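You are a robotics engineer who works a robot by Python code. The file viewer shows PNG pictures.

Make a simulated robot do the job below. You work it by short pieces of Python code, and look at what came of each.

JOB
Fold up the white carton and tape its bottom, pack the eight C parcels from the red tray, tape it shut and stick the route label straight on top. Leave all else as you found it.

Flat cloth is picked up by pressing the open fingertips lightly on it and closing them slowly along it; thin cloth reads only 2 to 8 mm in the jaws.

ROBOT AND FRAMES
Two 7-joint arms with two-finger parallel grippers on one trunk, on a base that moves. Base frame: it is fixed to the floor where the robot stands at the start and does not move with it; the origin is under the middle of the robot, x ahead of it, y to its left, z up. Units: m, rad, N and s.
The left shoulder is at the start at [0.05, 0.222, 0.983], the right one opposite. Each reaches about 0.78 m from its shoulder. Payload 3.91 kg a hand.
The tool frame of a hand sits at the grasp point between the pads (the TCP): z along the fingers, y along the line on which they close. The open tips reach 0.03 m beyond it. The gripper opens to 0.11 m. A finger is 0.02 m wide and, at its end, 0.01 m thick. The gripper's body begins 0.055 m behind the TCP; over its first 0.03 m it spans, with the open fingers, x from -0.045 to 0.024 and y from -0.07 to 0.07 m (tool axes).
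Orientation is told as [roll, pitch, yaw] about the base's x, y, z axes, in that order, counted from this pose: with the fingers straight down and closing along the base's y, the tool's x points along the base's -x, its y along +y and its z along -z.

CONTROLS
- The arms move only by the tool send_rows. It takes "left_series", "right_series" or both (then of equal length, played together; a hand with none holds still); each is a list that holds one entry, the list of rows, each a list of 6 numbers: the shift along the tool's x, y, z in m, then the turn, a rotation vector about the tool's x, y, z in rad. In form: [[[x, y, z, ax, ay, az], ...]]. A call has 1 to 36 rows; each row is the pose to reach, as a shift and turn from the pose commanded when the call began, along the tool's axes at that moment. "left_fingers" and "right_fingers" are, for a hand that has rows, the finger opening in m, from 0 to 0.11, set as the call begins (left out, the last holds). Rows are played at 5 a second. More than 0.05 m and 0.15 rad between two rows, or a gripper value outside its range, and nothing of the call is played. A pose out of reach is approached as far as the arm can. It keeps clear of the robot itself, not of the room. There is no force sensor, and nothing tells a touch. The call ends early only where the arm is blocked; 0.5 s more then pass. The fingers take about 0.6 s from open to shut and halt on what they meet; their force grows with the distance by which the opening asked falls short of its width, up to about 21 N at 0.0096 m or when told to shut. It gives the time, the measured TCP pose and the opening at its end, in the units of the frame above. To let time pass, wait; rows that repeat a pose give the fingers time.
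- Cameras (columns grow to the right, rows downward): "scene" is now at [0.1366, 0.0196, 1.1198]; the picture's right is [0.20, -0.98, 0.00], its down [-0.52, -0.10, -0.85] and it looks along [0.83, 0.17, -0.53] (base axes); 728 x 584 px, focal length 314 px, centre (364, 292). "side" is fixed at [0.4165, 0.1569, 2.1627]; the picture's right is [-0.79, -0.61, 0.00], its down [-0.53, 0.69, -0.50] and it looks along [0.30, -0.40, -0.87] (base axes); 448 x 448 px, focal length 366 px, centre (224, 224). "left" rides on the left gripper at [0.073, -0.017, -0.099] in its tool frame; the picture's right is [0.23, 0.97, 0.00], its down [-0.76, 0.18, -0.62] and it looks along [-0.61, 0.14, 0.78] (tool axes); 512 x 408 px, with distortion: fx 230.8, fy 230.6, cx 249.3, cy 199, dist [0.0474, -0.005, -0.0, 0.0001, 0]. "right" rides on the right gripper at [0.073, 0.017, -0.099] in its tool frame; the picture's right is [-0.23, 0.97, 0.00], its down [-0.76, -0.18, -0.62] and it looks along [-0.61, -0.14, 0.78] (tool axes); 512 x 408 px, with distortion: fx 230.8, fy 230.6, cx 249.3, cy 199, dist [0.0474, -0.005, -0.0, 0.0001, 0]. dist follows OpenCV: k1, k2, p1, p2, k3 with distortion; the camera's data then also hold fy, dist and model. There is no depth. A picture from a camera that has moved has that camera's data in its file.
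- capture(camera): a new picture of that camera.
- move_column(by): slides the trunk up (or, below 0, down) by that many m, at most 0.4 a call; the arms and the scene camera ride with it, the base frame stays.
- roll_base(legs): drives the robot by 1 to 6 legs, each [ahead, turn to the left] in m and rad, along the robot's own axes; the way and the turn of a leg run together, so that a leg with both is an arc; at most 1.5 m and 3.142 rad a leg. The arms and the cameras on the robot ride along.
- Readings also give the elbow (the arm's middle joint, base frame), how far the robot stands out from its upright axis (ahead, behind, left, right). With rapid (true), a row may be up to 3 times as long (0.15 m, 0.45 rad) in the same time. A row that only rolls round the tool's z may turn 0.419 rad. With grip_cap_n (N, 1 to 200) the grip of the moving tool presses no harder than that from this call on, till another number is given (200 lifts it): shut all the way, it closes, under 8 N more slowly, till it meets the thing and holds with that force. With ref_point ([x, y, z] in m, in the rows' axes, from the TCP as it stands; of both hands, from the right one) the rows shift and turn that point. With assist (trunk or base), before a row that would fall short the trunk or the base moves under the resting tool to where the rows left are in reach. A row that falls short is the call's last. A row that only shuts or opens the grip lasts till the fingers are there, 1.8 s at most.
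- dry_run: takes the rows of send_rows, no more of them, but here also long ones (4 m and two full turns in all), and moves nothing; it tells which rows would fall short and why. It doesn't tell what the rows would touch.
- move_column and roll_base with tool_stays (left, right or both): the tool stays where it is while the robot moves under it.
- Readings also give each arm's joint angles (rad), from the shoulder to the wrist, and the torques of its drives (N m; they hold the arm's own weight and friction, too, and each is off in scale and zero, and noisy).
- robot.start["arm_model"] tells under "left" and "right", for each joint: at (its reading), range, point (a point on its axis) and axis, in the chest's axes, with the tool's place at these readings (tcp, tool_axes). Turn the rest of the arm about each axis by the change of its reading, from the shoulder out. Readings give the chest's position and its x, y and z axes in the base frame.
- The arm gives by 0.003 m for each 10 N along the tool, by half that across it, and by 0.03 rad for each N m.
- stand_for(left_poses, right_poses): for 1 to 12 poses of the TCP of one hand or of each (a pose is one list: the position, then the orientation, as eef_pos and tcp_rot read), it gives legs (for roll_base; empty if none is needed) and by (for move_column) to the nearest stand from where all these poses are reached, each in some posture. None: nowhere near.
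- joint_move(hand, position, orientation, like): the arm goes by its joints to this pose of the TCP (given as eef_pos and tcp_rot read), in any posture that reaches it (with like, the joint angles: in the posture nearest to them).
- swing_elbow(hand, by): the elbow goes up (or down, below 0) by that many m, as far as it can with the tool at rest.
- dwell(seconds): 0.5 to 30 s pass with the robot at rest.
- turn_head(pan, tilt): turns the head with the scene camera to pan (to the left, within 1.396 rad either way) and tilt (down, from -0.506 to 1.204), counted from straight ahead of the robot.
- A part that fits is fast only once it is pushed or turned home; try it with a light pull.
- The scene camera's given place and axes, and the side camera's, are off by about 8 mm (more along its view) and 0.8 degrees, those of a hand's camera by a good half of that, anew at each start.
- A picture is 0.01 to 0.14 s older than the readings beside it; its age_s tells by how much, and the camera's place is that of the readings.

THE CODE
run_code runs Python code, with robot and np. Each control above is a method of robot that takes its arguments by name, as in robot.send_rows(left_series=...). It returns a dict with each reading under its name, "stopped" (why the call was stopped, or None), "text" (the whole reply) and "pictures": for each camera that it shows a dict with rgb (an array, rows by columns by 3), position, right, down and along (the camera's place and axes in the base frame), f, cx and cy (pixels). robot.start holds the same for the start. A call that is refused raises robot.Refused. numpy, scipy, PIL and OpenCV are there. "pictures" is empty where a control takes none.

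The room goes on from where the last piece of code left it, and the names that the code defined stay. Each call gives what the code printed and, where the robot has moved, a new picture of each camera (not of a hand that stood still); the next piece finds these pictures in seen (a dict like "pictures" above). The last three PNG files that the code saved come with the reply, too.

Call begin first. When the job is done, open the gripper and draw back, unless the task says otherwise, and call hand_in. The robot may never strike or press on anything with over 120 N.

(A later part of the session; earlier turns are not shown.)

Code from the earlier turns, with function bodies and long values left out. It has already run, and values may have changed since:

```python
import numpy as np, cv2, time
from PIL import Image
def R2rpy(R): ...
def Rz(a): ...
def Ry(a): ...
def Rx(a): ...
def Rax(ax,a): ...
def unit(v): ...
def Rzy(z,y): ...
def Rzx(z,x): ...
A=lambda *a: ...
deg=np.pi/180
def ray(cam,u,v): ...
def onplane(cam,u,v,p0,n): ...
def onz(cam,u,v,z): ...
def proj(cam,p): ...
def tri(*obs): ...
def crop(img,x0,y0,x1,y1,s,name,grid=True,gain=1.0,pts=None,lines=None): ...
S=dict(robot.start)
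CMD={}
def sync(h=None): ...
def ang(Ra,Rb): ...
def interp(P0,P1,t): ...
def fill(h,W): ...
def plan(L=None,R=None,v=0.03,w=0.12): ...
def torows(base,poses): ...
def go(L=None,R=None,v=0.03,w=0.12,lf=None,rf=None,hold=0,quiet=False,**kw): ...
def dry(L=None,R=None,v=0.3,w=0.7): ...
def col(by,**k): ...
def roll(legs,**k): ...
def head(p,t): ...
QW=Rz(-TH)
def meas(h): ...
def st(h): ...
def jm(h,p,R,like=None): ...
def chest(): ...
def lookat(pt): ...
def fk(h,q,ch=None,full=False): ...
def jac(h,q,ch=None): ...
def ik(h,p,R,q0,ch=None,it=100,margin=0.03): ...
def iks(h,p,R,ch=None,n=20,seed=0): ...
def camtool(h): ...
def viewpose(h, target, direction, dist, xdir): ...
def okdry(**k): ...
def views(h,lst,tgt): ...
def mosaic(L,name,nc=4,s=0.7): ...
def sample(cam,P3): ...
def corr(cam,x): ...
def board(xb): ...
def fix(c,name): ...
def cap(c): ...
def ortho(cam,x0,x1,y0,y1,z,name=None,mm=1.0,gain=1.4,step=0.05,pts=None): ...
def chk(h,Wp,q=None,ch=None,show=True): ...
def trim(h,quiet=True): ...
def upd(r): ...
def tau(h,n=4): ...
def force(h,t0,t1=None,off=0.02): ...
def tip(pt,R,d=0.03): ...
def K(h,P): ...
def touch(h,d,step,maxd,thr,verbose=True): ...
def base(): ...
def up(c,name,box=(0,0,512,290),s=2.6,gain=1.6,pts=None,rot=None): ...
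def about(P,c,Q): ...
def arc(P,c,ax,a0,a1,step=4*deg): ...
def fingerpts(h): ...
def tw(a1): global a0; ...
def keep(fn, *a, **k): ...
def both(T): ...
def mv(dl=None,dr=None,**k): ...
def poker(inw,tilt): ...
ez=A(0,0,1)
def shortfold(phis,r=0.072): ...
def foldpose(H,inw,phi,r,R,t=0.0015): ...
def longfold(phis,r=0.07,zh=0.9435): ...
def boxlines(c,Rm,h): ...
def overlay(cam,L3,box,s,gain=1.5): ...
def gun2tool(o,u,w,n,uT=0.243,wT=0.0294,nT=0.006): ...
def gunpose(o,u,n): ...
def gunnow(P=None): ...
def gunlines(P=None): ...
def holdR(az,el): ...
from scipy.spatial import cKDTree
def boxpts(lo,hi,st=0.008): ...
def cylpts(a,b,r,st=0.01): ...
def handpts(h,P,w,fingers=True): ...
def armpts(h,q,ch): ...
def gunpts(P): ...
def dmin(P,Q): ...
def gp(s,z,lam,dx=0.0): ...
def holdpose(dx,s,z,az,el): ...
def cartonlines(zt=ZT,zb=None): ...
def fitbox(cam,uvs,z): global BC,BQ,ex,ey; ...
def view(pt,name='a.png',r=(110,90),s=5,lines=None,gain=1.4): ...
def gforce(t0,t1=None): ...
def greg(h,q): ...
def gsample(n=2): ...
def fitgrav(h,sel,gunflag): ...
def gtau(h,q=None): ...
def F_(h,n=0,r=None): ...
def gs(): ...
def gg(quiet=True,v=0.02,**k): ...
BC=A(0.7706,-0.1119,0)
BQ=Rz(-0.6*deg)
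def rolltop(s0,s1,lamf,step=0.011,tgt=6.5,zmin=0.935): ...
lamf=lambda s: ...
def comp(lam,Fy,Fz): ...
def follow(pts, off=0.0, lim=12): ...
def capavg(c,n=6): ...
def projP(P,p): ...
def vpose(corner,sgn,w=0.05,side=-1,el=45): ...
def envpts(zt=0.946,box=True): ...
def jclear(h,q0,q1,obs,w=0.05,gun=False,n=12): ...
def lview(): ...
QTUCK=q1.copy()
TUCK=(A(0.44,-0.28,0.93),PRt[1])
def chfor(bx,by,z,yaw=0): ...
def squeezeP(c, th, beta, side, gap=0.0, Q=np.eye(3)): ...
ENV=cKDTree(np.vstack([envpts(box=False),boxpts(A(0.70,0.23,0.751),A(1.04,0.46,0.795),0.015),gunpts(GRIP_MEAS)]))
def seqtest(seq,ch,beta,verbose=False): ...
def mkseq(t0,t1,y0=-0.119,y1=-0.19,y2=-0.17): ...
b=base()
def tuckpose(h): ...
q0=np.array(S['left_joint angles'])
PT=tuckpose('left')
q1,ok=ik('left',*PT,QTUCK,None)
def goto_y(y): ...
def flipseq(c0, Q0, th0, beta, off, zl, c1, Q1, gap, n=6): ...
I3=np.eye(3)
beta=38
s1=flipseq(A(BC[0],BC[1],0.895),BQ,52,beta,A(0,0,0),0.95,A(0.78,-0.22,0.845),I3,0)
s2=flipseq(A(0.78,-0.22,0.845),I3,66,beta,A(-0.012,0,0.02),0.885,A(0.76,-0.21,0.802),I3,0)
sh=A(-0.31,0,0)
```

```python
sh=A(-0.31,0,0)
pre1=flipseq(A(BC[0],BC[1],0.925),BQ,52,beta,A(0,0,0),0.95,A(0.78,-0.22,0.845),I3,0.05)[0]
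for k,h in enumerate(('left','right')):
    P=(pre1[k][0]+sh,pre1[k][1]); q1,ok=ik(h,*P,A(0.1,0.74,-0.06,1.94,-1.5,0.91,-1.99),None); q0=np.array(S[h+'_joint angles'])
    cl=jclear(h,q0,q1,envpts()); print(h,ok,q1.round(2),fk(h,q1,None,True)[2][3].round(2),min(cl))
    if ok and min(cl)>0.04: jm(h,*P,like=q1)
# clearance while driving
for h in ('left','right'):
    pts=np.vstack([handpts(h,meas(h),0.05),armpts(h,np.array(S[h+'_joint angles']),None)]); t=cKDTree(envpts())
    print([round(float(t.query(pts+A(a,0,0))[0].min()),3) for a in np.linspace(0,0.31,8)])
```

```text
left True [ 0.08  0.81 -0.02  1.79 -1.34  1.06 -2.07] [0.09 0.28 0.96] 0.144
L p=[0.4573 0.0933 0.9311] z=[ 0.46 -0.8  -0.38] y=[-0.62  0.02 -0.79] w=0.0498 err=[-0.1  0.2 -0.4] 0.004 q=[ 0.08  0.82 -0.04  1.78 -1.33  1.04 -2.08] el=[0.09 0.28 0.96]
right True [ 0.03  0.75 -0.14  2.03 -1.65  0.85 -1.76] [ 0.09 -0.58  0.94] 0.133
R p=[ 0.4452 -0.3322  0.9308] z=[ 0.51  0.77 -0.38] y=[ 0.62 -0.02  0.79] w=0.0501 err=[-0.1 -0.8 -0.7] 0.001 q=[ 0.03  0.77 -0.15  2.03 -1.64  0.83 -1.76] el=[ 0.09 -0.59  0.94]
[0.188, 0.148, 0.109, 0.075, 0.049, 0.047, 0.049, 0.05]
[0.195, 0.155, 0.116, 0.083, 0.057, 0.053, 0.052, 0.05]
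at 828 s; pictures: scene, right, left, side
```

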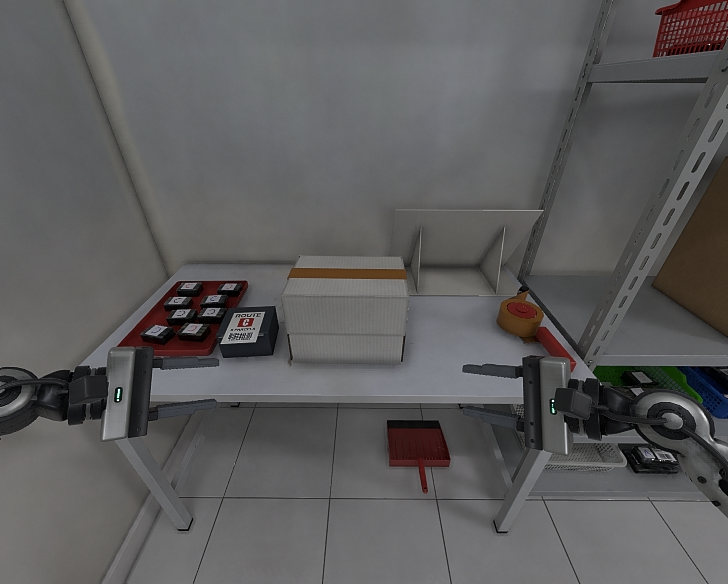

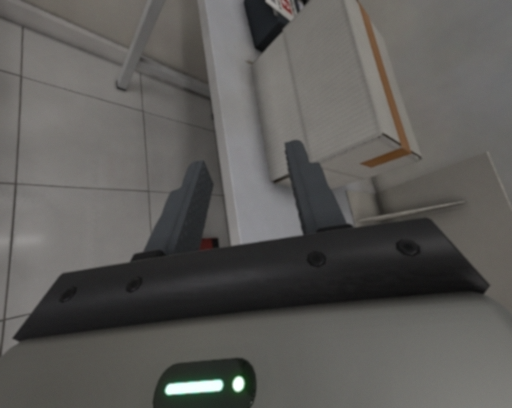

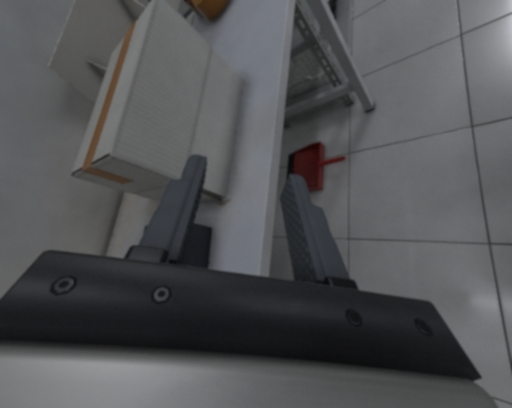

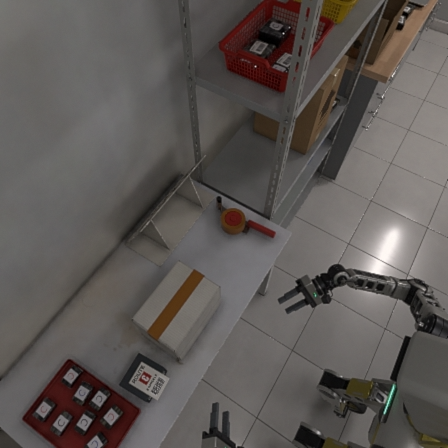

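```python
b=base(); roll([[0.315-b[0],-b[2]]]); print(base())
lookat(A(0.77,-0.16,0.90))
sc,im=view(BC+ez*0.90,'a.png',r=(170,110),s=3.5,lines=cartonlines(0.943),gain=1.5)
print(st('left'),st('right'),F_('left',2),F_('right',2))
```

```text
base [0.3286, -0.1315, 0.086] [0.497, 0.293, 0.508, 0.5]
[ 0.3159 -0.1596 -0.0013]
Traceback (most recent call last):
  File "code134", line 3, in <module>
    sc,im=view(BC+ez*0.90,'a.png',r=(170,110),s=3.5,lines=cartonlines(0.943),gain=1.5)
          ~~~~^^^^^^^^^^^^^^^^^^^^^^^^^^^^^^^^^^^^^^^^^^^^^^^^^^^^^^^^^^^^^^^^^^^^^^^^
  File "code80", line 8, in view
    sc=cap('scene'); uv=proj(sc,pt); box=(int(uv[0]-r[0]),int(uv[1]-r[1]),int(uv[0]+r[0]),int(uv[1]+r[1]))
  File "code19", line 9, in cap
    r=robot.capture(camera=c); d=fix(r['pictures'][c],c)
                                 ~~~^^^^^^^^^^^^^^^^^^^^
  File "code19", line 5, in fix
    c=W(c)
TypeError: 'list' object is not callable
at 831 s; pictures: scene, right, left, side
```

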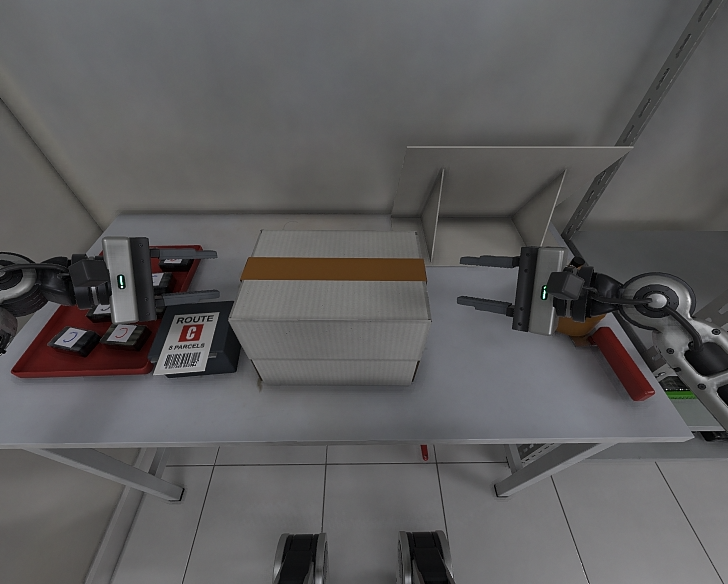

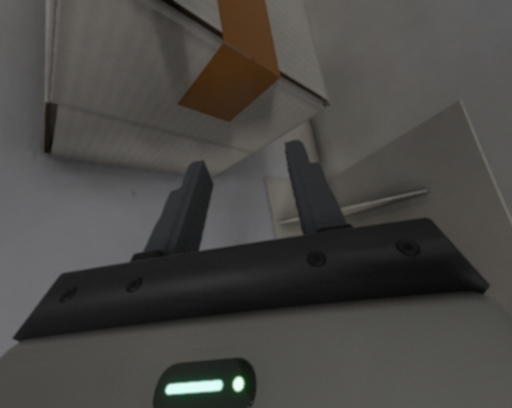

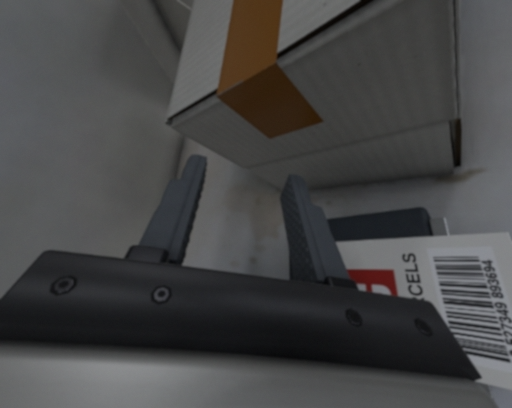

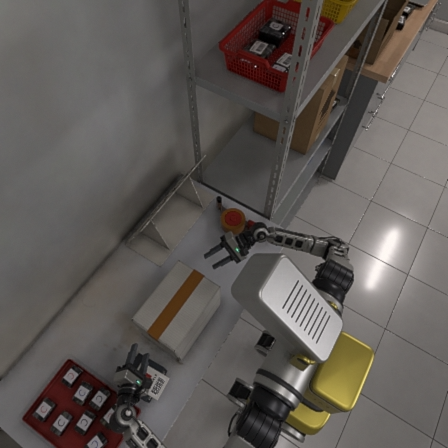

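```python
import types,dis
G_=globals()
def gnames(code):
    s_=set(i.argval for i in dis.get_instructions(code) if i.opname in('LOAD_GLOBAL',))
    for c_ in code.co_consts:
        if isinstance(c_,types.CodeType): s_|=gnames(c_)
    return s_
use={}
for k_,f_ in list(G_.items()):
    if isinstance(f_,types.FunctionType) and f_.__globals__ is G_:
        for n_ in gnames(f_.__code__): use.setdefault(n_,[]).append(k_)
print({n_:(type(G_[n_]).__name__,use[n_][:4]) for n_ in use if n_ in G_ and not isinstance(G_[n_],(types.FunctionType,types.ModuleType))})
print(use['W'])
print([ (i.opname,i.argrepr) for i in dis.get_instructions(fix) if i.argrepr])
```

```text
{'Rot': ('type', ['rpy2R', 'R2rpy', 'Rz', 'Ry']), 'R0': ('ndarray', ['rpy2R', 'R2rpy']), 'S': ('dict', ['upd', 'meas', 'st', 'col']), 'LOG': ('list', ['upd', 'fitgrav']), 'QW': ('ndarray', ['meas', 'st', 'jm', 'chest']), 'CMD': ('dict', ['sync', 'fill', 'plan', 'st']), 'robot': ('Robot', ['go', 'dry', 'jm', 'cap']), 'LAST': ('dict', ['go']), 'AM': ('dict', ['fk', 'ik', 'iks', 'greg']), 'deg': ('float', ['viewpose', 'tw', 'shortfold', 'longfold']), 'CAL': ('dict', ['views']), 'Rb0': ('ndarray', ['board']), 'TLb': ('ndarray', ['board']), 'W': ('list', ['fix']), 'XC': ('dict', ['fix']), 'TH': ('float', ['base']), 'a0': ('int', ['tw']), 'axx': ('ndarray', ['tw']), 'PR0': ('tuple', ['tw']), 'hg': ('ndarray', ['tw']), 'PRa': ('tuple', ['both']), 'cen': ('ndarray', ['both']), 'PLa': ('tuple', ['both']), 'ez': ('ndarray', ['foldpose', 'longfold', 'holdR', 'gp']), 'RpR': ('ndarray', ['shortfold']), 'ey': ('ndarray', ['shortfold', 'longfold', 'gp', 'holdpose']), 'RpL': ('ndarray', ['shortfold']), 'HR': ('ndarray', ['shortfold']), 'HL': ('ndarray', ['shortfold']), 'ex': ('ndarray', ['longfold', 'gp', 'holdpose', 'gs']), 'BC':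 ('ndarray', ['longfold', 'gp', 'holdpose', 'cartonlines']), 'beta': ('int', ['gun2tool']), 'GT': ('dict', ['gunpose', 'gunnow', 'gforce', 'F_']), 'cKDTree': ('type', ['dmin', 'jclear']), 'BQ': ('ndarray', ['holdpose', 'cartonlines', 'fitbox', 'gforce']), 'HLEN': ('float', ['cartonlines']), 'GS': ('dict', ['gsample', 'gg', 'rolltop']), 'ZG': ('dict', ['gtau', 'F_']), 'GUNHELD': ('bool', ['gtau', 'F_']), 'BIAS': ('dict', ['F_']), 'cur': ('tuple', ['projP']), 'l': ('dict', ['projP']), 'ENV': ('cKDTree', ['seqtest']), 'TUCK': ('tuple', ['tuckpose'])}
['fix']
[('LOAD_FAST', 'c'), ('LOAD_ATTR', 'get + NULL|self'), ('LOAD_CONST', "'fixed'"), ('POP_JUMP_IF_FALSE', 'to L1'), ('LOAD_FAST', 'c'), ('LOAD_GLOBAL', 'W + NULL'), ('LOAD_FAST', 'c'), ('STORE_FAST', 'c'), ('LOAD_FAST', 'name'), ('LOAD_GLOBAL', 'XC'), ('POP_JUMP_IF_FALSE', 'to L2'), ('LOAD_GLOBAL', 'corr + NULL'), ('LOAD_FAST', 'c'), ('LOAD_GLOBAL', 'XC'), ('LOAD_FAST', 'name'), ('STORE_FAST', 'c'), ('LOAD_GLOBAL', 'dict + NULL'), ('LOAD_FAST', 'c'), ('STORE_FAST', 'c'), ('LOAD_CONST', 'True'), ('LOAD_FAST', 'c'), ('LOAD_CONST', "'fixed'"), ('LOAD_FAST_LOAD_FAST', 'name, c'), ('LOAD_CONST', "'name'"), ('LOAD_FAST', 'c')]
at 831 s; pictures: none, as the robot has not moved
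```

```python
p_b=np.array(S['left_eef_pos']); print(meas('left')[0],QW@p_b,QW.T@p_b)
_Q=QW if np.allclose(QW@p_b,meas('left')[0],atol=1e-4) else QW.T
def W(c):
    c=dict(c)
    for k_ in ('position','right','down','along'): c[k_]=_Q@np.array(c[k_],float)
    return c
sc,im=view(BC+ez*0.90,'a.png',r=(170,110),s=3.5,lines=cartonlines(0.943),gain=1.5)
l=cap('left'); r=cap('right')
Image.fromarray(np.hstack([overlay(l,cartonlines(0.943),(100,0,512,260),1.5,gain=1.6),overlay(r,cartonlines(0.943),(0,0,412,260),1.5,gain=1.6)])).save('b.png')
print(st('left'),st('right'),F_('left',2),F_('right',2))
```

```text
[0.7717 0.089  0.9318] [0.7717 0.089  0.9318] [0.7445 0.2217 0.9318]
L p=[0.7717 0.089  0.9318] z=[ 0.45 -0.81 -0.38] y=[-0.62  0.03 -0.79] w=0.0498 err=[-0.2  0.4  1.1] 0.002 q=[ 0.08  0.83 -0.04  1.78 -1.32  1.04 -2.08] el=[0.4  0.28 0.96] R p=[ 0.7527 -0.3348  0.9328] z=[ 0.52  0.77 -0.38] y=[ 0.61 -0.02  0.79] w=0.0501 err=[-1.3 -0.7  1. ] 0.003 q=[ 0.03  0.77 -0.16  2.03 -1.64  0.83 -1.76] el=[ 0.39 -0.59  0.94] [-0.2  0.3  0.1] [-0.6 -0.3  0.4]
at 833 s; pictures: scene, side, a.png, b.png
```

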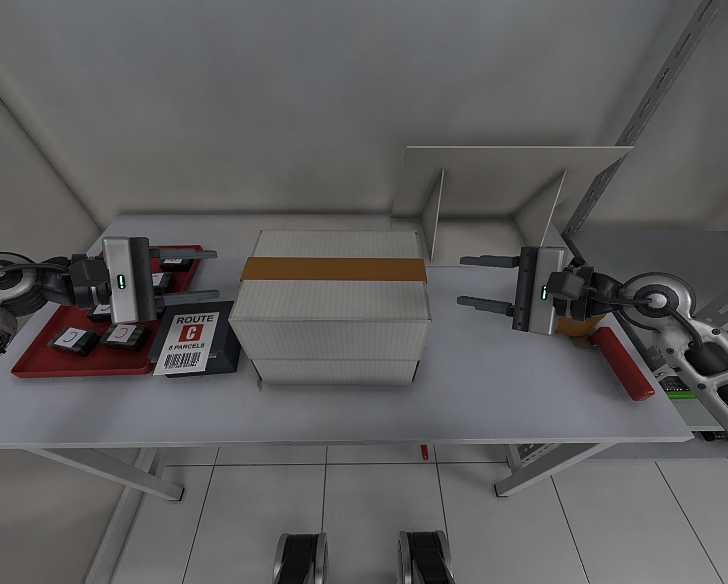

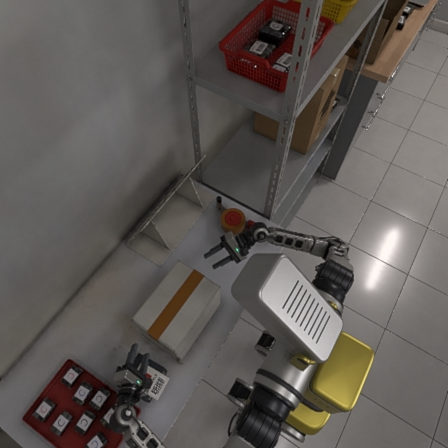

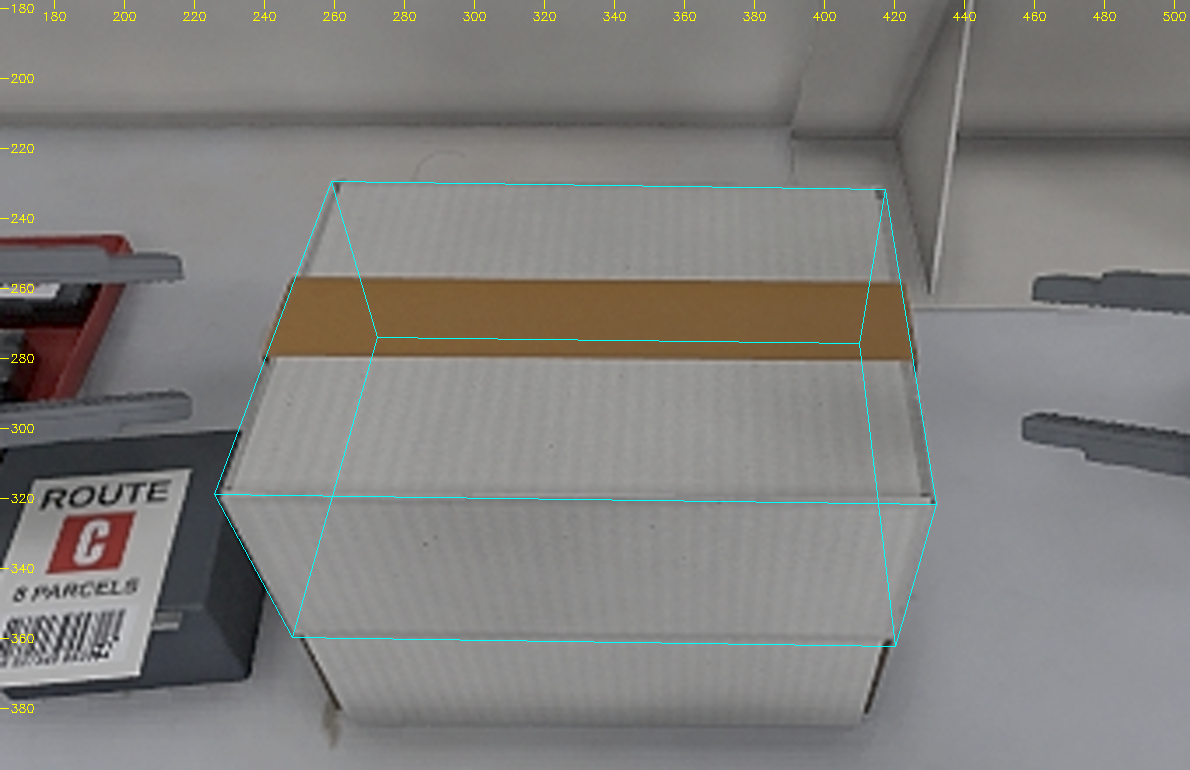

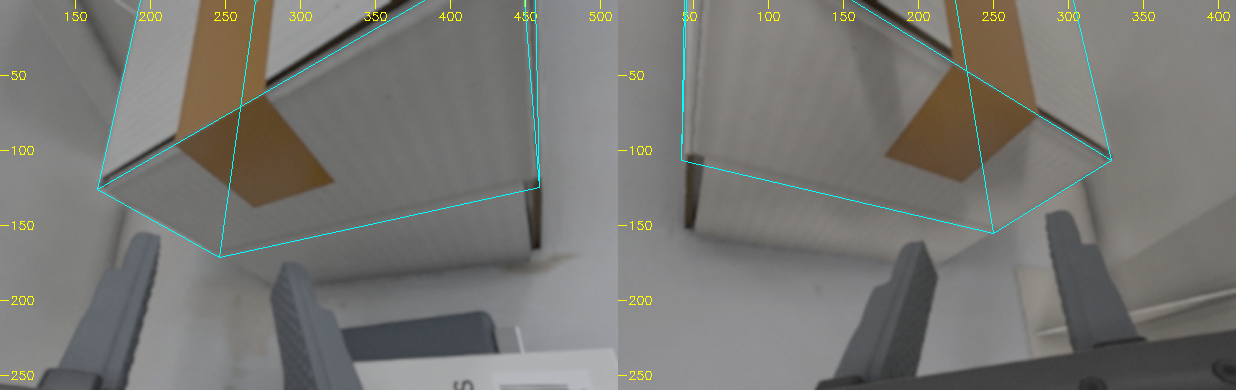

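```python
c0=A(BC[0],BC[1],0.893)
def F2(n=1): return F_('left',n),F_('right')
def sq(c,Q,th,gap,off=A(0,0,0)): return tuple(squeezeP(c+Q@off,th,38,s_,gap,Q) for s_ in (1,-1))
def go2(seq,**k):
    if isinstance(seq,tuple): seq=[seq]
    return go(L=[p_[0] for p_ in seq],R=[p_[1] for p_ in seq],**k)
go2(sq(c0,BQ,52,0.008),v=0.015,quiet=True); print(F2(2))
for gap in np.arange(0.004,-0.013,-0.002):
    go2(sq(c0,BQ,52,gap),v=0.01,quiet=True); Fl,Fr=F2(2); print(round(gap,4),Fl,Fr)
    if min(-Fl[1],Fr[1])>9.5: break
GAP=gap; print(st('left'),st('right'))
```

```text
(array([-0. , -0.1, -0. ]), array([-0.9, -1. ,  0.4]))
0.004 [-0.1  0.2 -0. ] [-0.4 -0.2  0.2]
0.002 [-0.5  0.5  0.2] [-0.6 -0.5  0.4]
0.0 [-0.5 -1.7  0.6] [-0.6  1.8  0.4]
-0.002 [ 0.3 -5.1 -1.4] [-0.8  4.   0.8]
-0.004 [ 0.3 -9.7 -1.3] [ 0.  10.4  0.5]
L p=[0.7682 0.0432 0.9008] z=[ 0.47 -0.8  -0.38] y=[-0.62  0.02 -0.79] w=0.0501 err=[2.3 4.1 1.3] 0.011 q=[ 0.06  0.75 -0.14  1.84 -1.46  0.92 -2.02] el=[0.4  0.26 0.94] R p=[ 0.758  -0.2826  0.8992] z=[ 0.52  0.77 -0.38] y=[ 0.61 -0.02  0.79] w=0.0501 err=[ 1.1 -5.2 -0.3] 0.012 q=[ 0.09  0.65 -0.32  2.   -1.84  0.78 -1.7 ] el=[ 0.41 -0.55  0.92]
at 843 s; pictures: scene, right, left, side
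```

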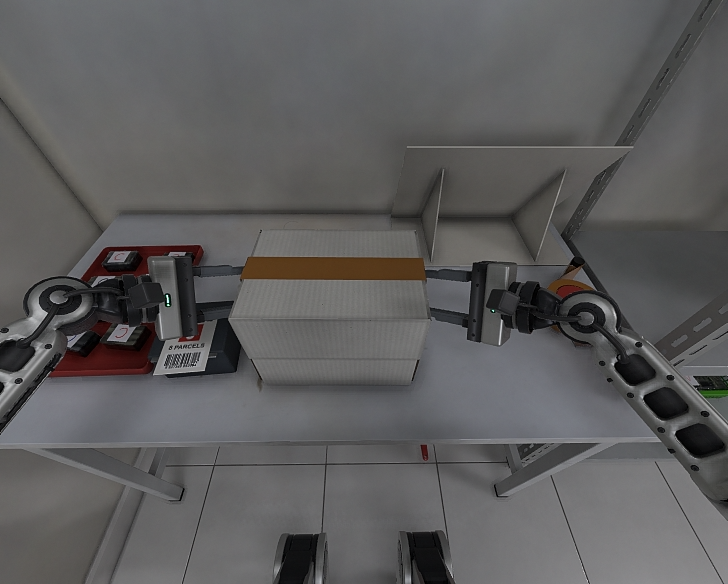

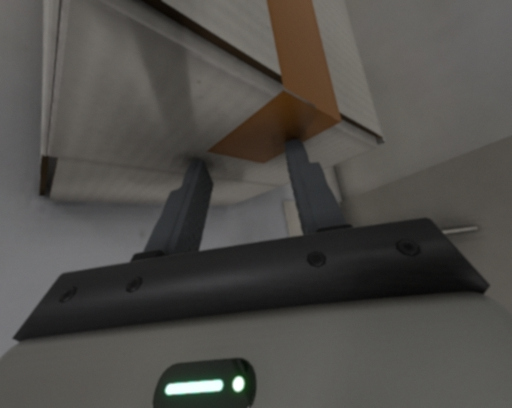

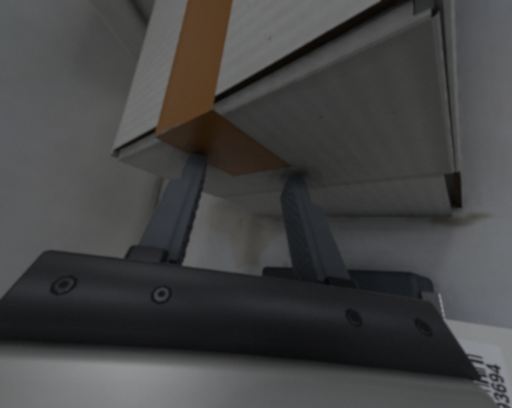

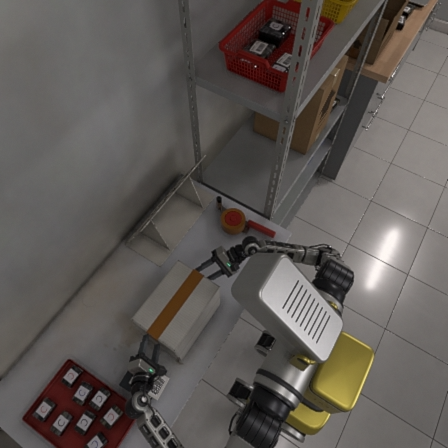

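```python
GAP=-0.006
go2(sq(c0,BQ,52,GAP),v=0.01,quiet=True); print(F2(2)); l0=cap('left'); r0=cap('right')
go2(sq(c0+ez*0.012,BQ,52,GAP),v=0.006,quiet=True); print(F2(2)); robot.dwell(seconds=1.0)
l1=cap('left'); r1=cap('right')
Image.fromarray(np.vstack([np.hstack([up(x,None,box=(80,60,340,220),s=2.2) for x in (l0,l1)]),np.hstack([up(x,None,box=(160,60,420,220),s=2.2) for x in (r0,r1)])])).save('a.png')
```

```text
(array([  0.3, -13.7,  -1.2]), array([ 0.2, 14.5,  0.3]))
(array([ -0.5, -15.2,   1. ]), array([-0.1, 14.9,  0.8]))
at 847 s; pictures: scene, right, left, side, a.png
```

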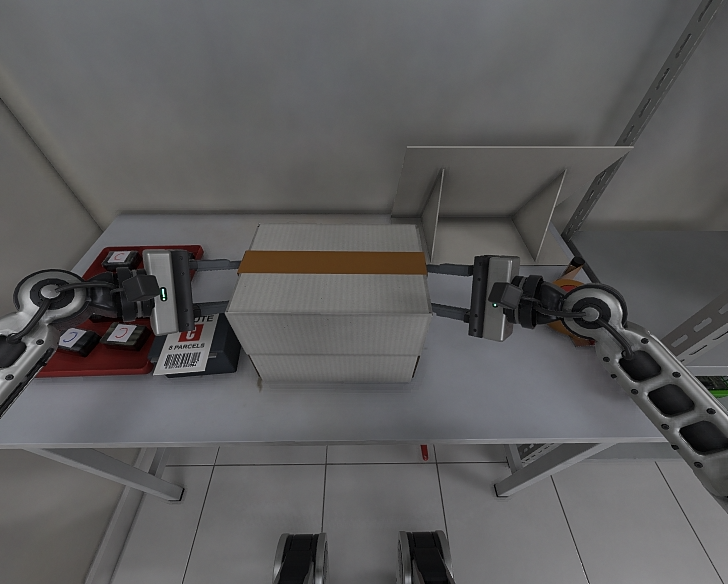

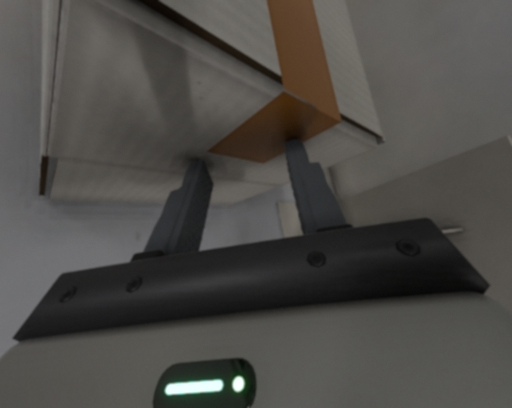

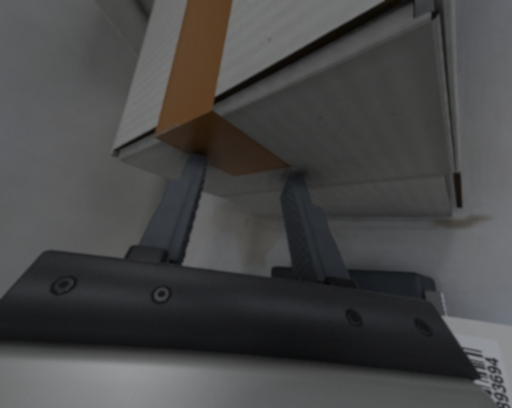

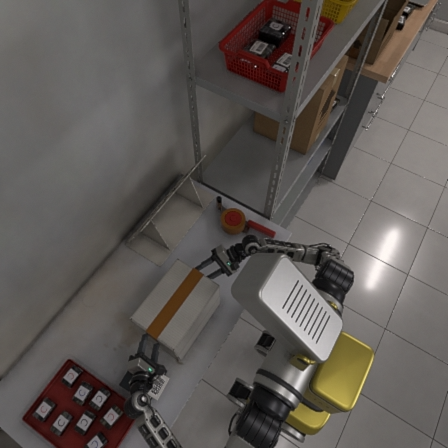

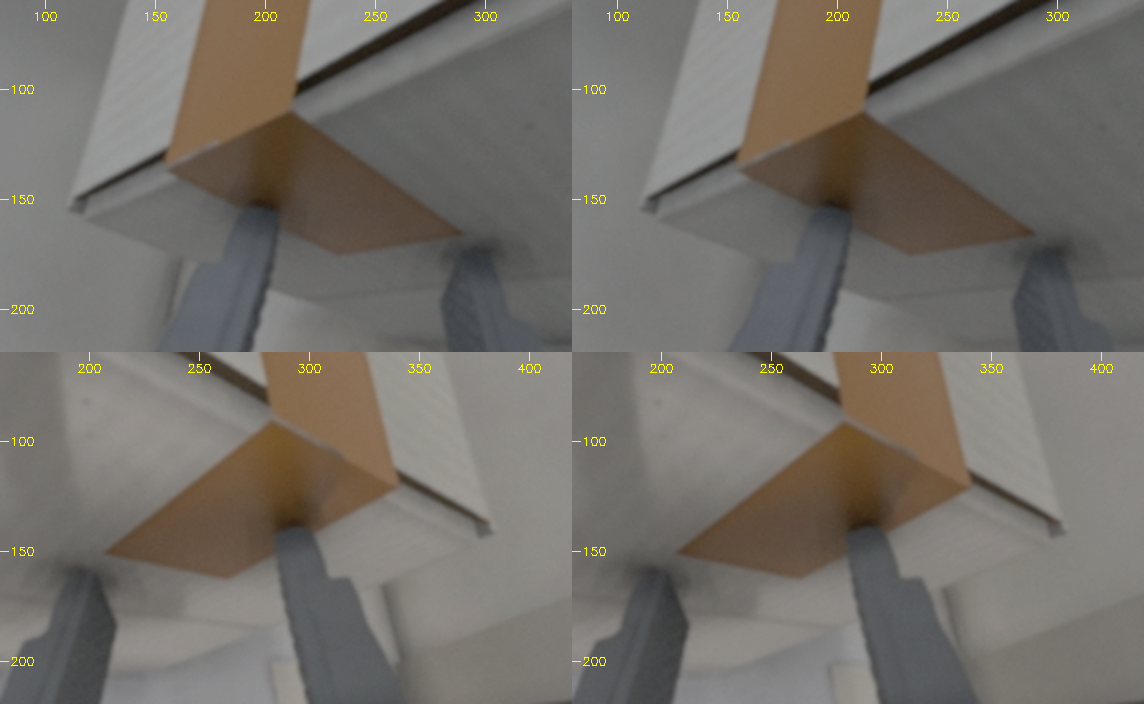

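```python
def turn(c0,Q0,th,off,zl,c1,Q1,a0=0,a1=90,step=15):
    global GAP
    y0=np.arctan2(Q0[1,0],Q0[0,0]); y1=np.arctan2(Q1[1,0],Q1[0,0])
    def at(a):
        f=a/90; c=c0+(c1-c0)*f; return sq(A(c[0],c[1],zl),Rz(y0+(y1-y0)*f)@Ry(a*deg),th,GAP,off)
    for a in np.arange(a0+step,a1+1,step):
        seq=[at(a-step*2/3),at(a-step/3),at(a)]
        if not okdry(L=[p_[0] for p_ in seq],R=[p_[1] for p_ in seq]): print('dry fail',a); return False
        ok=go2(seq,v=0.008,w=0.045,quiet=True); Fl,Fr=F2(1); f=(Fr[1]-Fl[1])/2
        print(a,Fl,Fr,round(GAP,4),ok,np.round(S['left_joint angles'],1),np.round(S['right_joint angles'],1))
        if not ok or f<6 or f>30: return False
        GAP+=float(np.clip((f-15)*0.0002,-0.001,0.001))
    return True
go2(sq(A(c0[0],c0[1],0.95),BQ,52,GAP),v=0.01,quiet=True); print(F2(1))
c1=A(0.78,-0.235,0.845)
print(turn(c0,BQ,52,A(0,0,0),0.95,c1,I3))
```

```text
(array([ -0.7, -14.3,   1.2]), array([-0.5, 13.5,  1.2]))
15 [ -0.4 -14.2   0.7] [-0.3 13.3  1.2] -0.006 True [ 0.3  0.8 -0.3  1.9 -1.5  1.1 -1.5] [ 0.3  0.7 -0.3  2.  -1.8  1.1 -1.3]
30 [ -0.6 -14.7   0.4] [ 0.3 14.   0.9] -0.0063 True [ 0.5  0.8 -0.4  1.8 -1.5  1.2 -1.3] [ 0.4  0.7 -0.3  1.9 -1.6  1.3 -1.2]
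45 [ -0.7 -14.2   0.6] [ 0.5 13.6  0.9] -0.0064 True [ 0.6  0.7 -0.5  1.7 -1.5  1.4 -1.1] [ 0.5  0.7 -0.4  1.7 -1.5  1.5 -1.1]
60 [ -1.3 -15.6   0.7] [ 1.3 15.2  0.3] -0.0066 True [ 0.8  0.6 -0.6  1.6 -1.4  1.5 -0.9] [ 0.7  0.7 -0.4  1.5 -1.4  1.6 -1. ]
75 [  0.1 -15.3   0.6] [ 0.1 15.4  0.4] -0.0065 True [ 0.8  0.5 -0.6  1.4 -1.3  1.6 -0.7] [ 0.8  0.7 -0.5  1.3 -1.3  1.8 -0.9]
90 [ -0.4 -15.9   0.6] [ 0.4 15.6  0.1] -0.0065 True [ 0.9  0.4 -0.7  1.2 -1.3  1.7 -0.6] [ 1.   0.7 -0.7  1.  -1.1  1.9 -0.9]
True
at 861 s; pictures: scene, right, left, side
```

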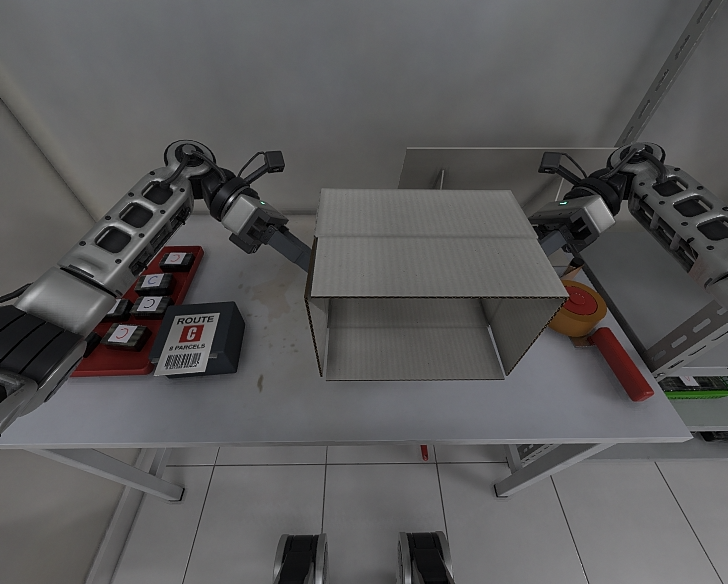

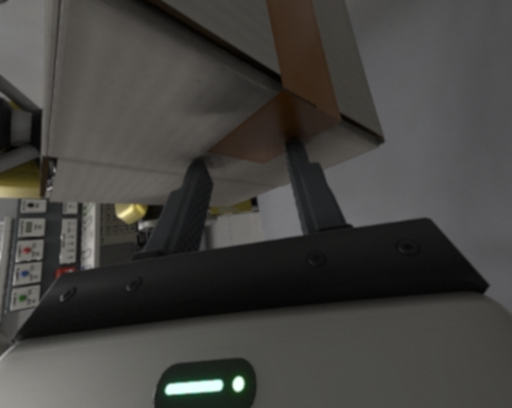

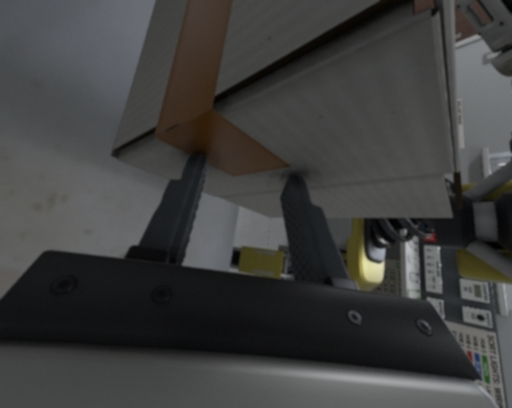

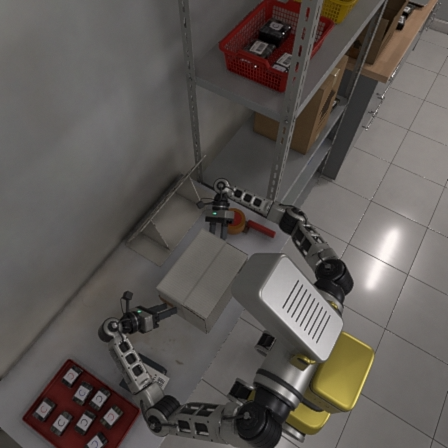

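```python
Q90=Ry(90*deg)
P_=sq(A(c1[0],c1[1],0.846),Q90,52,GAP)
print([round(float(ENV.query(handpts(h,P_[k],0.05))[0].min()),3) for k,h in enumerate(('left','right'))],okdry(L=P_[0],R=P_[1]))
go2(sq(A(c1[0],c1[1],0.856),Q90,52,GAP),v=0.015,quiet=True); print(F2(1))
for z in np.arange(0.852,0.838,-0.002):
    go2(sq(A(c1[0],c1[1],z),Q90,52,GAP),v=0.01,quiet=True); Fl,Fr=F2(2); print(round(z,3),Fl,Fr)
    if Fl[2]+Fr[2]<-0.8: break
ZL=z
go2([sq(A(c1[0],c1[1],z),Q90,52,0.004),sq(A(c1[0],c1[1],z+0.004),Q90,52,0.015)],v=0.005,quiet=True); print(F2(1))
def boxl(c,Q): return boxlines(c,Q,A(0.0925,0.1325,0.051))
sc,im=view(c1,'a.png',r=(170,130),s=3.5,lines=boxl(A(c1[0],c1[1],0.8435),Q90),gain=1.5)
```

```text
[0.043, 0.047] True
(array([ -0.6, -12.8,   0.7]), array([ 0.8, 12.2,  0.2]))
0.852 [ -0.4 -12.4   0.8] [ 0.6 12.5 -0.1]
0.85 [ -0.4 -13.9   0.9] [ 0.7 14.3 -0.1]
0.848 [ -0.7 -13.9   0.7] [ 0.7 13.3  0.2]
0.846 [ -0.7 -13.8   0.5] [ 1.  12.8 -1.7]
(array([-0.1, -0.4, -0.2]), array([-0. ,  0.6, -0.1]))
at 872 s; pictures: scene, right, left, side, a.png
```

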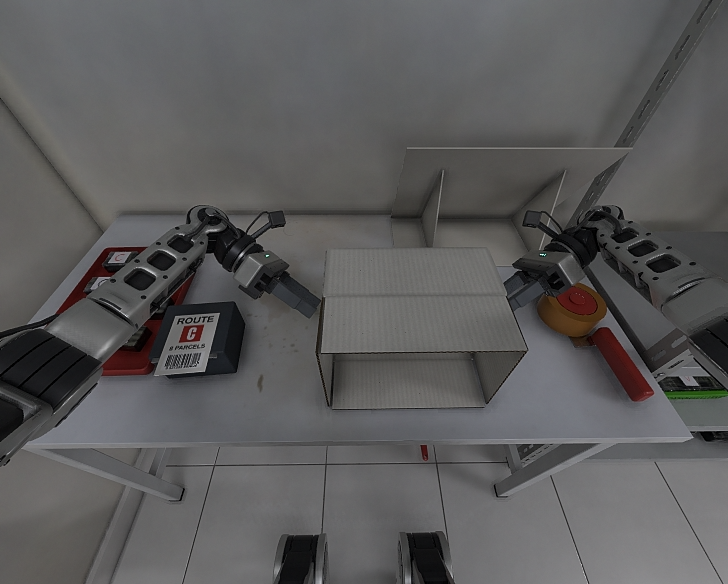

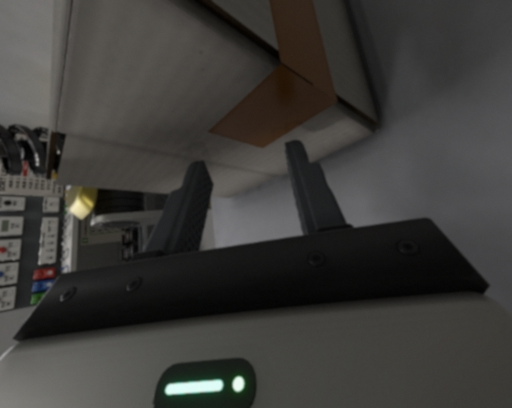

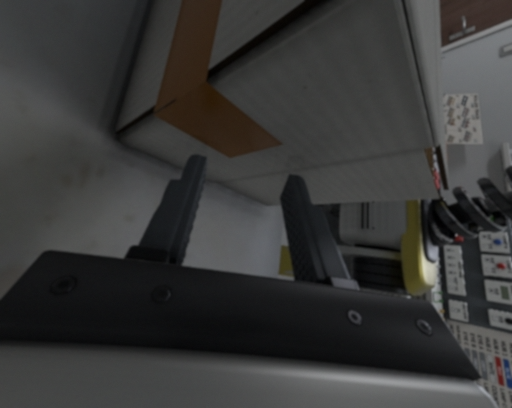

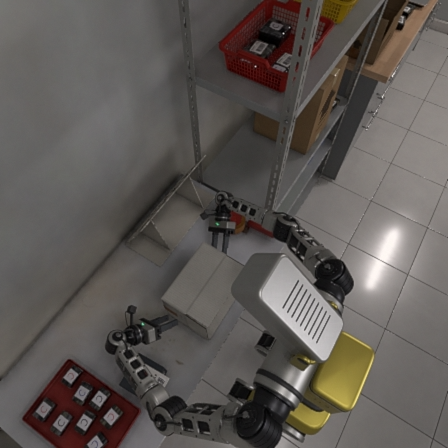

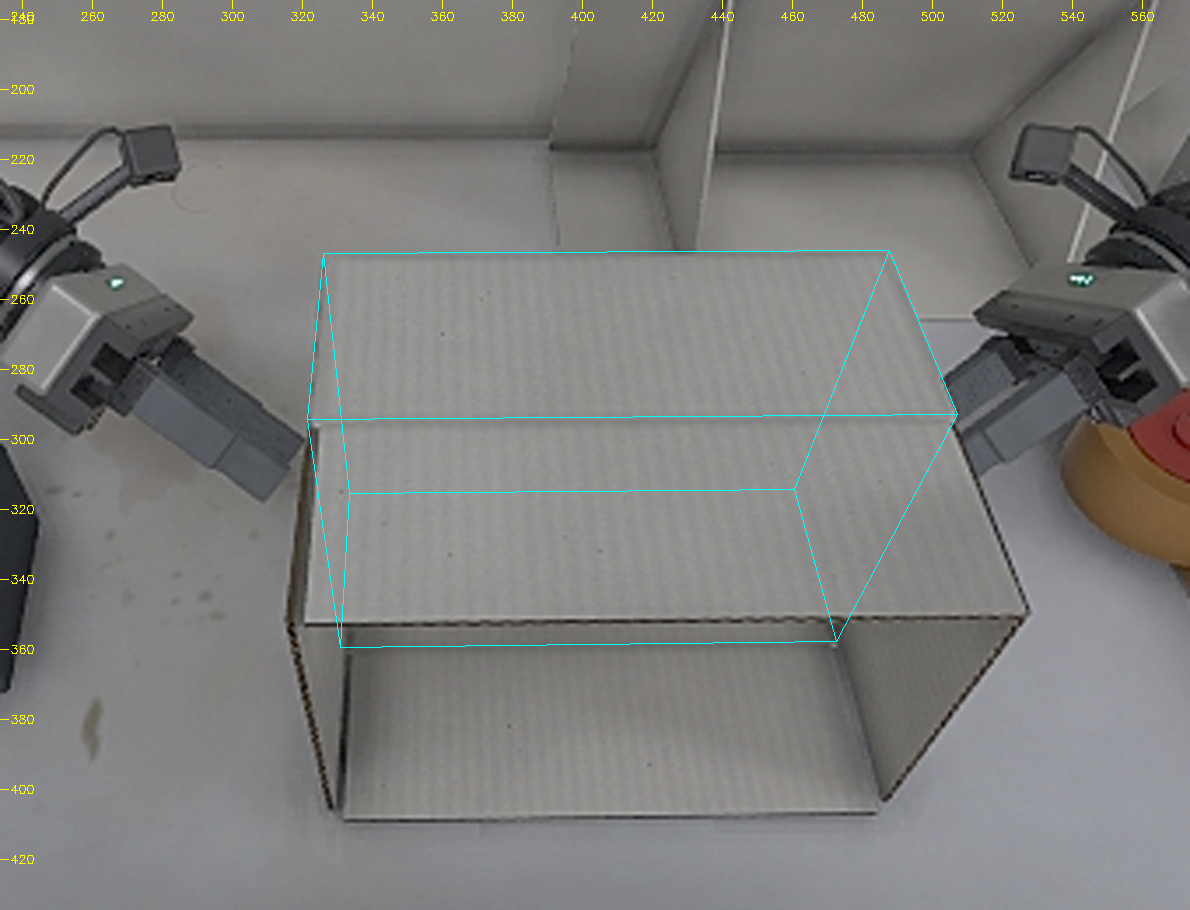

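```python
c1=A(0.779,-0.235,0.8435); off2=A(-0.010,0,0.02)
seq=[sq(c1+A(0,0,0.045),I3,th,0.025) for th in (-38,-15,10,35,66)]+[sq(c1,I3,66,0.010,off2)]
for k,h in enumerate(('left','right')): print([round(float(ENV.query(handpts(h,P_[k],0.05))[0].min()),3) for P_ in seq])
if okdry(L=[p_[0] for p_ in seq],R=[p_[1] for p_ in seq]):
    go2(seq,v=0.015,w=0.09,quiet=True); print(F2(2))
    for gap in np.arange(0.004,-0.013,-0.002):
        go2(sq(c1,I3,66,gap,off2),v=0.01,quiet=True); Fl,Fr=F2(2); print(round(gap,4),Fl,Fr)
        if min(-Fl[1],Fr[1])>12: break
    GAP=gap
print(st('left'),st('right'))
```

```text
[0.063, 0.07, 0.072, 0.06, 0.02, 0.018]
[0.048, 0.071, 0.062, 0.049, 0.048, 0.059]
(array([-1.1,  1.2,  0.6]), array([-0.2,  0. ,  0.4]))
0.004 [-0.5  0.4  0.2] [-0.2  0.   0.4]
0.002 [-0.6  0.7  0.1] [-0.3 -0.1  0.3]
0.0 [-1.3 -0.1  0.4] [-0.7  0.7  0.7]
-0.002 [-0.7 -5.9 -1.3] [0.7 5.8 0.4]
-0.004 [-0.6 -8.2 -1.7] [0.8 8.4 1.8]
-0.006 [ -1.3 -10.9  -0.4] [ 1.6 12.3  0.3]
-0.008 [ -0.4 -15.6  -1.5] [ 2.2 16.4 -1.5]
L p=[ 0.7602 -0.0718  0.8697] z=[ 0.57 -0.78 -0.25] y=[-0.4  -0.   -0.92] w=0.0500 err=[0.9 8.9 1.9] 0.013 q=[ 0.08  0.61 -0.49  1.89 -1.74  0.48 -2.1 ] el=[0.4  0.22 0.91] R p=[ 0.7611 -0.3972  0.8679] z=[ 0.57  0.78 -0.26] y=[0.4  0.   0.91] w=0.0501 err=[ 1.7 -7.9  0.1] 0.014 q=[-0.08  0.8  -0.14  1.73 -1.12  0.74 -2.62] el=[ 0.37 -0.59  0.95]
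at 889 s; pictures: scene, right, left, side
```

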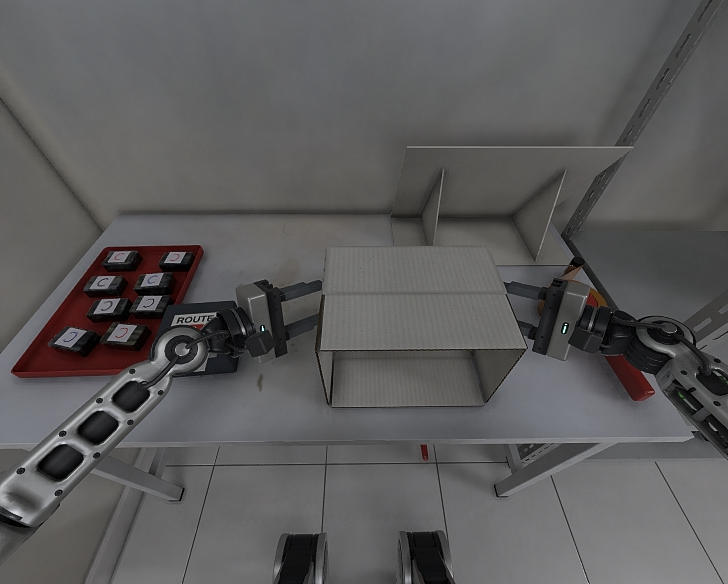

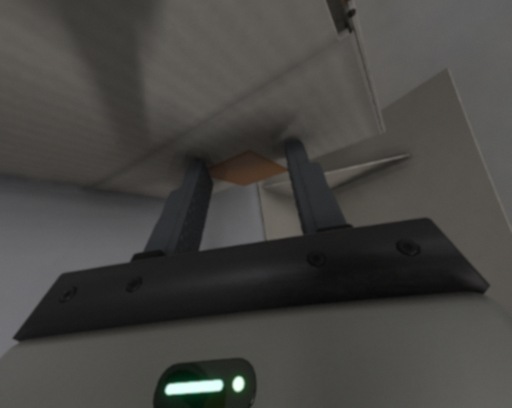

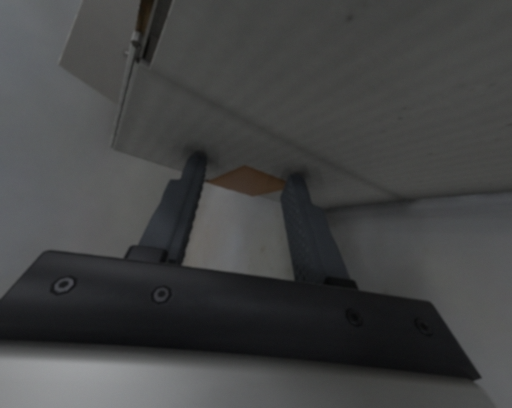

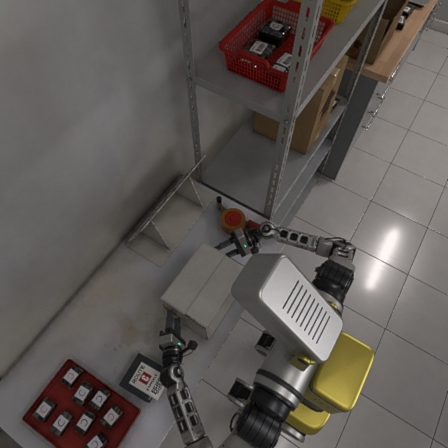

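```python
go2(sq(A(c1[0],c1[1],0.885),I3,66,GAP,off2),v=0.008,quiet=True); print(F2(1))
c2=A(0.755,-0.23,0.802)
print(turn(c1,I3,66,off2,0.885,c2,I3))
P_=sq(c2,Q90,66,GAP,off2); print([round(float(ENV.query(handpts(h,P_[k],0.05))[0].min()),3) for k,h in enumerate(('left','right'))],okdry(L=P_[0],R=P_[1]))
```

```text
(array([ -1.5, -16.8,   0.1]), array([ 0.9, 18.2,  1.7]))
15 [ -0.4 -16.3  -0.4] [ 0.6 16.2  2. ] -0.008 True [ 0.2  0.6 -0.4  2.  -1.9  0.8 -1.5] [ 0.1  1.  -0.3  1.8 -1.2  0.7 -2.1]
30 [ -1.  -16.5   0.1] [ 0.8 16.5  1.5] -0.0078 True [ 0.3  0.6 -0.5  1.9 -1.9  1.  -1.3] [ 0.3  1.1 -0.4  1.8 -1.2  0.9 -1.8]
45 [ -1.  -15.8   0.7] [ 0.6 16.   1.4] -0.0074 True [ 0.4  0.6 -0.5  1.8 -1.8  1.2 -1.2] [ 0.5  1.  -0.5  1.7 -1.2  1.1 -1.6]
60 [ -1.2 -14.7   0.7] [ 1.  14.6  1. ] -0.0073 True [ 0.6  0.6 -0.5  1.7 -1.7  1.3 -1. ] [ 0.6  1.  -0.6  1.6 -1.2  1.3 -1.4]
75 [ -0.6 -15.4   0.6] [ 1.1 15.   0.6] -0.0073 True [ 0.7  0.5 -0.6  1.5 -1.6  1.5 -0.9] [ 0.7  0.9 -0.7  1.4 -1.2  1.5 -1.2]
90 [ -0.3 -15.6   0.3] [ 0.8 15.4  0.1] -0.0073 True [ 0.7  0.4 -0.6  1.3 -1.5  1.6 -0.8] [ 0.8  0.8 -0.8  1.2 -1.2  1.7 -1.1]
True
[0.023, 0.033] True
at 904 s; pictures: scene, right, left, side
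```

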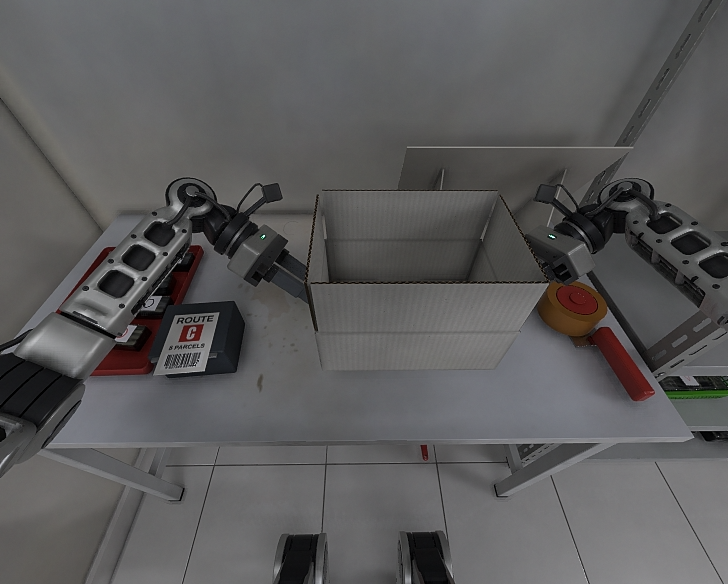

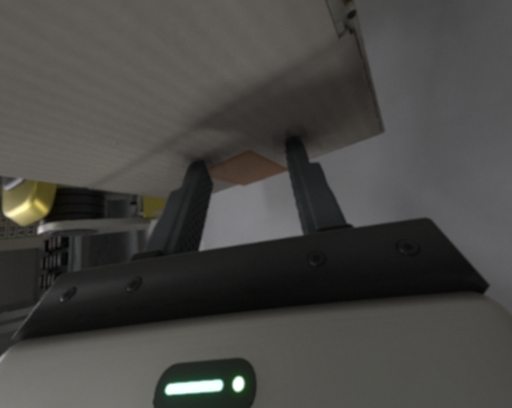

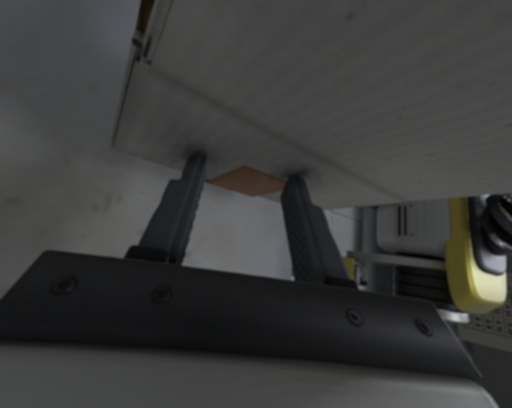

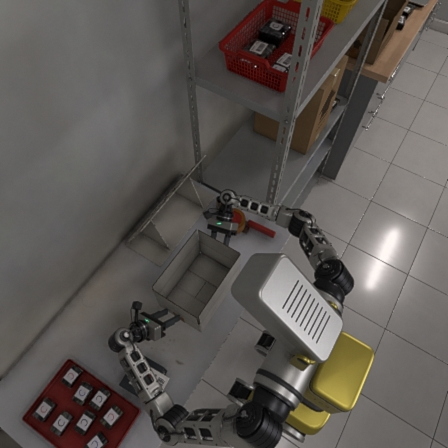

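```python
go2(sq(A(c2[0],c2[1],0.814),Q90,66,GAP,off2),v=0.012,quiet=True); print(F2(1))
for z in np.arange(0.810,0.796,-0.002):
    go2(sq(A(c2[0],c2[1],z),Q90,66,GAP,off2),v=0.01,quiet=True); Fl,Fr=F2(2); print(round(z,3),Fl,Fr)
    if Fl[2]+Fr[2]<-1.0: break
go2([sq(A(c2[0],c2[1],z),Q90,66,0.004,off2),sq(A(c2[0],c2[1],z+0.003),Q90,66,0.014,off2)],v=0.005,quiet=True); print(F2(1))
go(L=[(CMD['left'][0]+A(0,0.01,0.04),None),(CMD['left'][0]+A(-0.03,0.06,0.17),None)],v=0.02,quiet=True)
sc,im=view(c2+ez*0.05,'a.png',r=(170,130),s=3.5,lines=boxl(A(c2[0],c2[1],0.802),I3),gain=1.5)
```

```text
(array([ -0.3, -15.3,   0.2]), array([ 1. , 14.8,  0.3]))
0.81 [ -0.5 -15.2   0.6] [ 1.3 14.8  0.2]
0.808 [ -0.6 -14.2   0.7] [ 1.1 14.   0.3]
0.806 [ -0.8 -15.3   0.6] [ 1.3 14.7  0.3]
0.804 [ -0.7 -15.    0.6] [ 1.1 14.9  0.2]
0.802 [ -0.6 -15.2   0.5] [ 1.1 14.8  0.3]
0.8 [ -0.6 -14.3  -0.4] [ 1.8 13.1 -2.6]
(array([-0.2, -0.7, -0.4]), array([-0. ,  0.3,  0.1]))
at 920 s; pictures: scene, right, left, side, a.png
```

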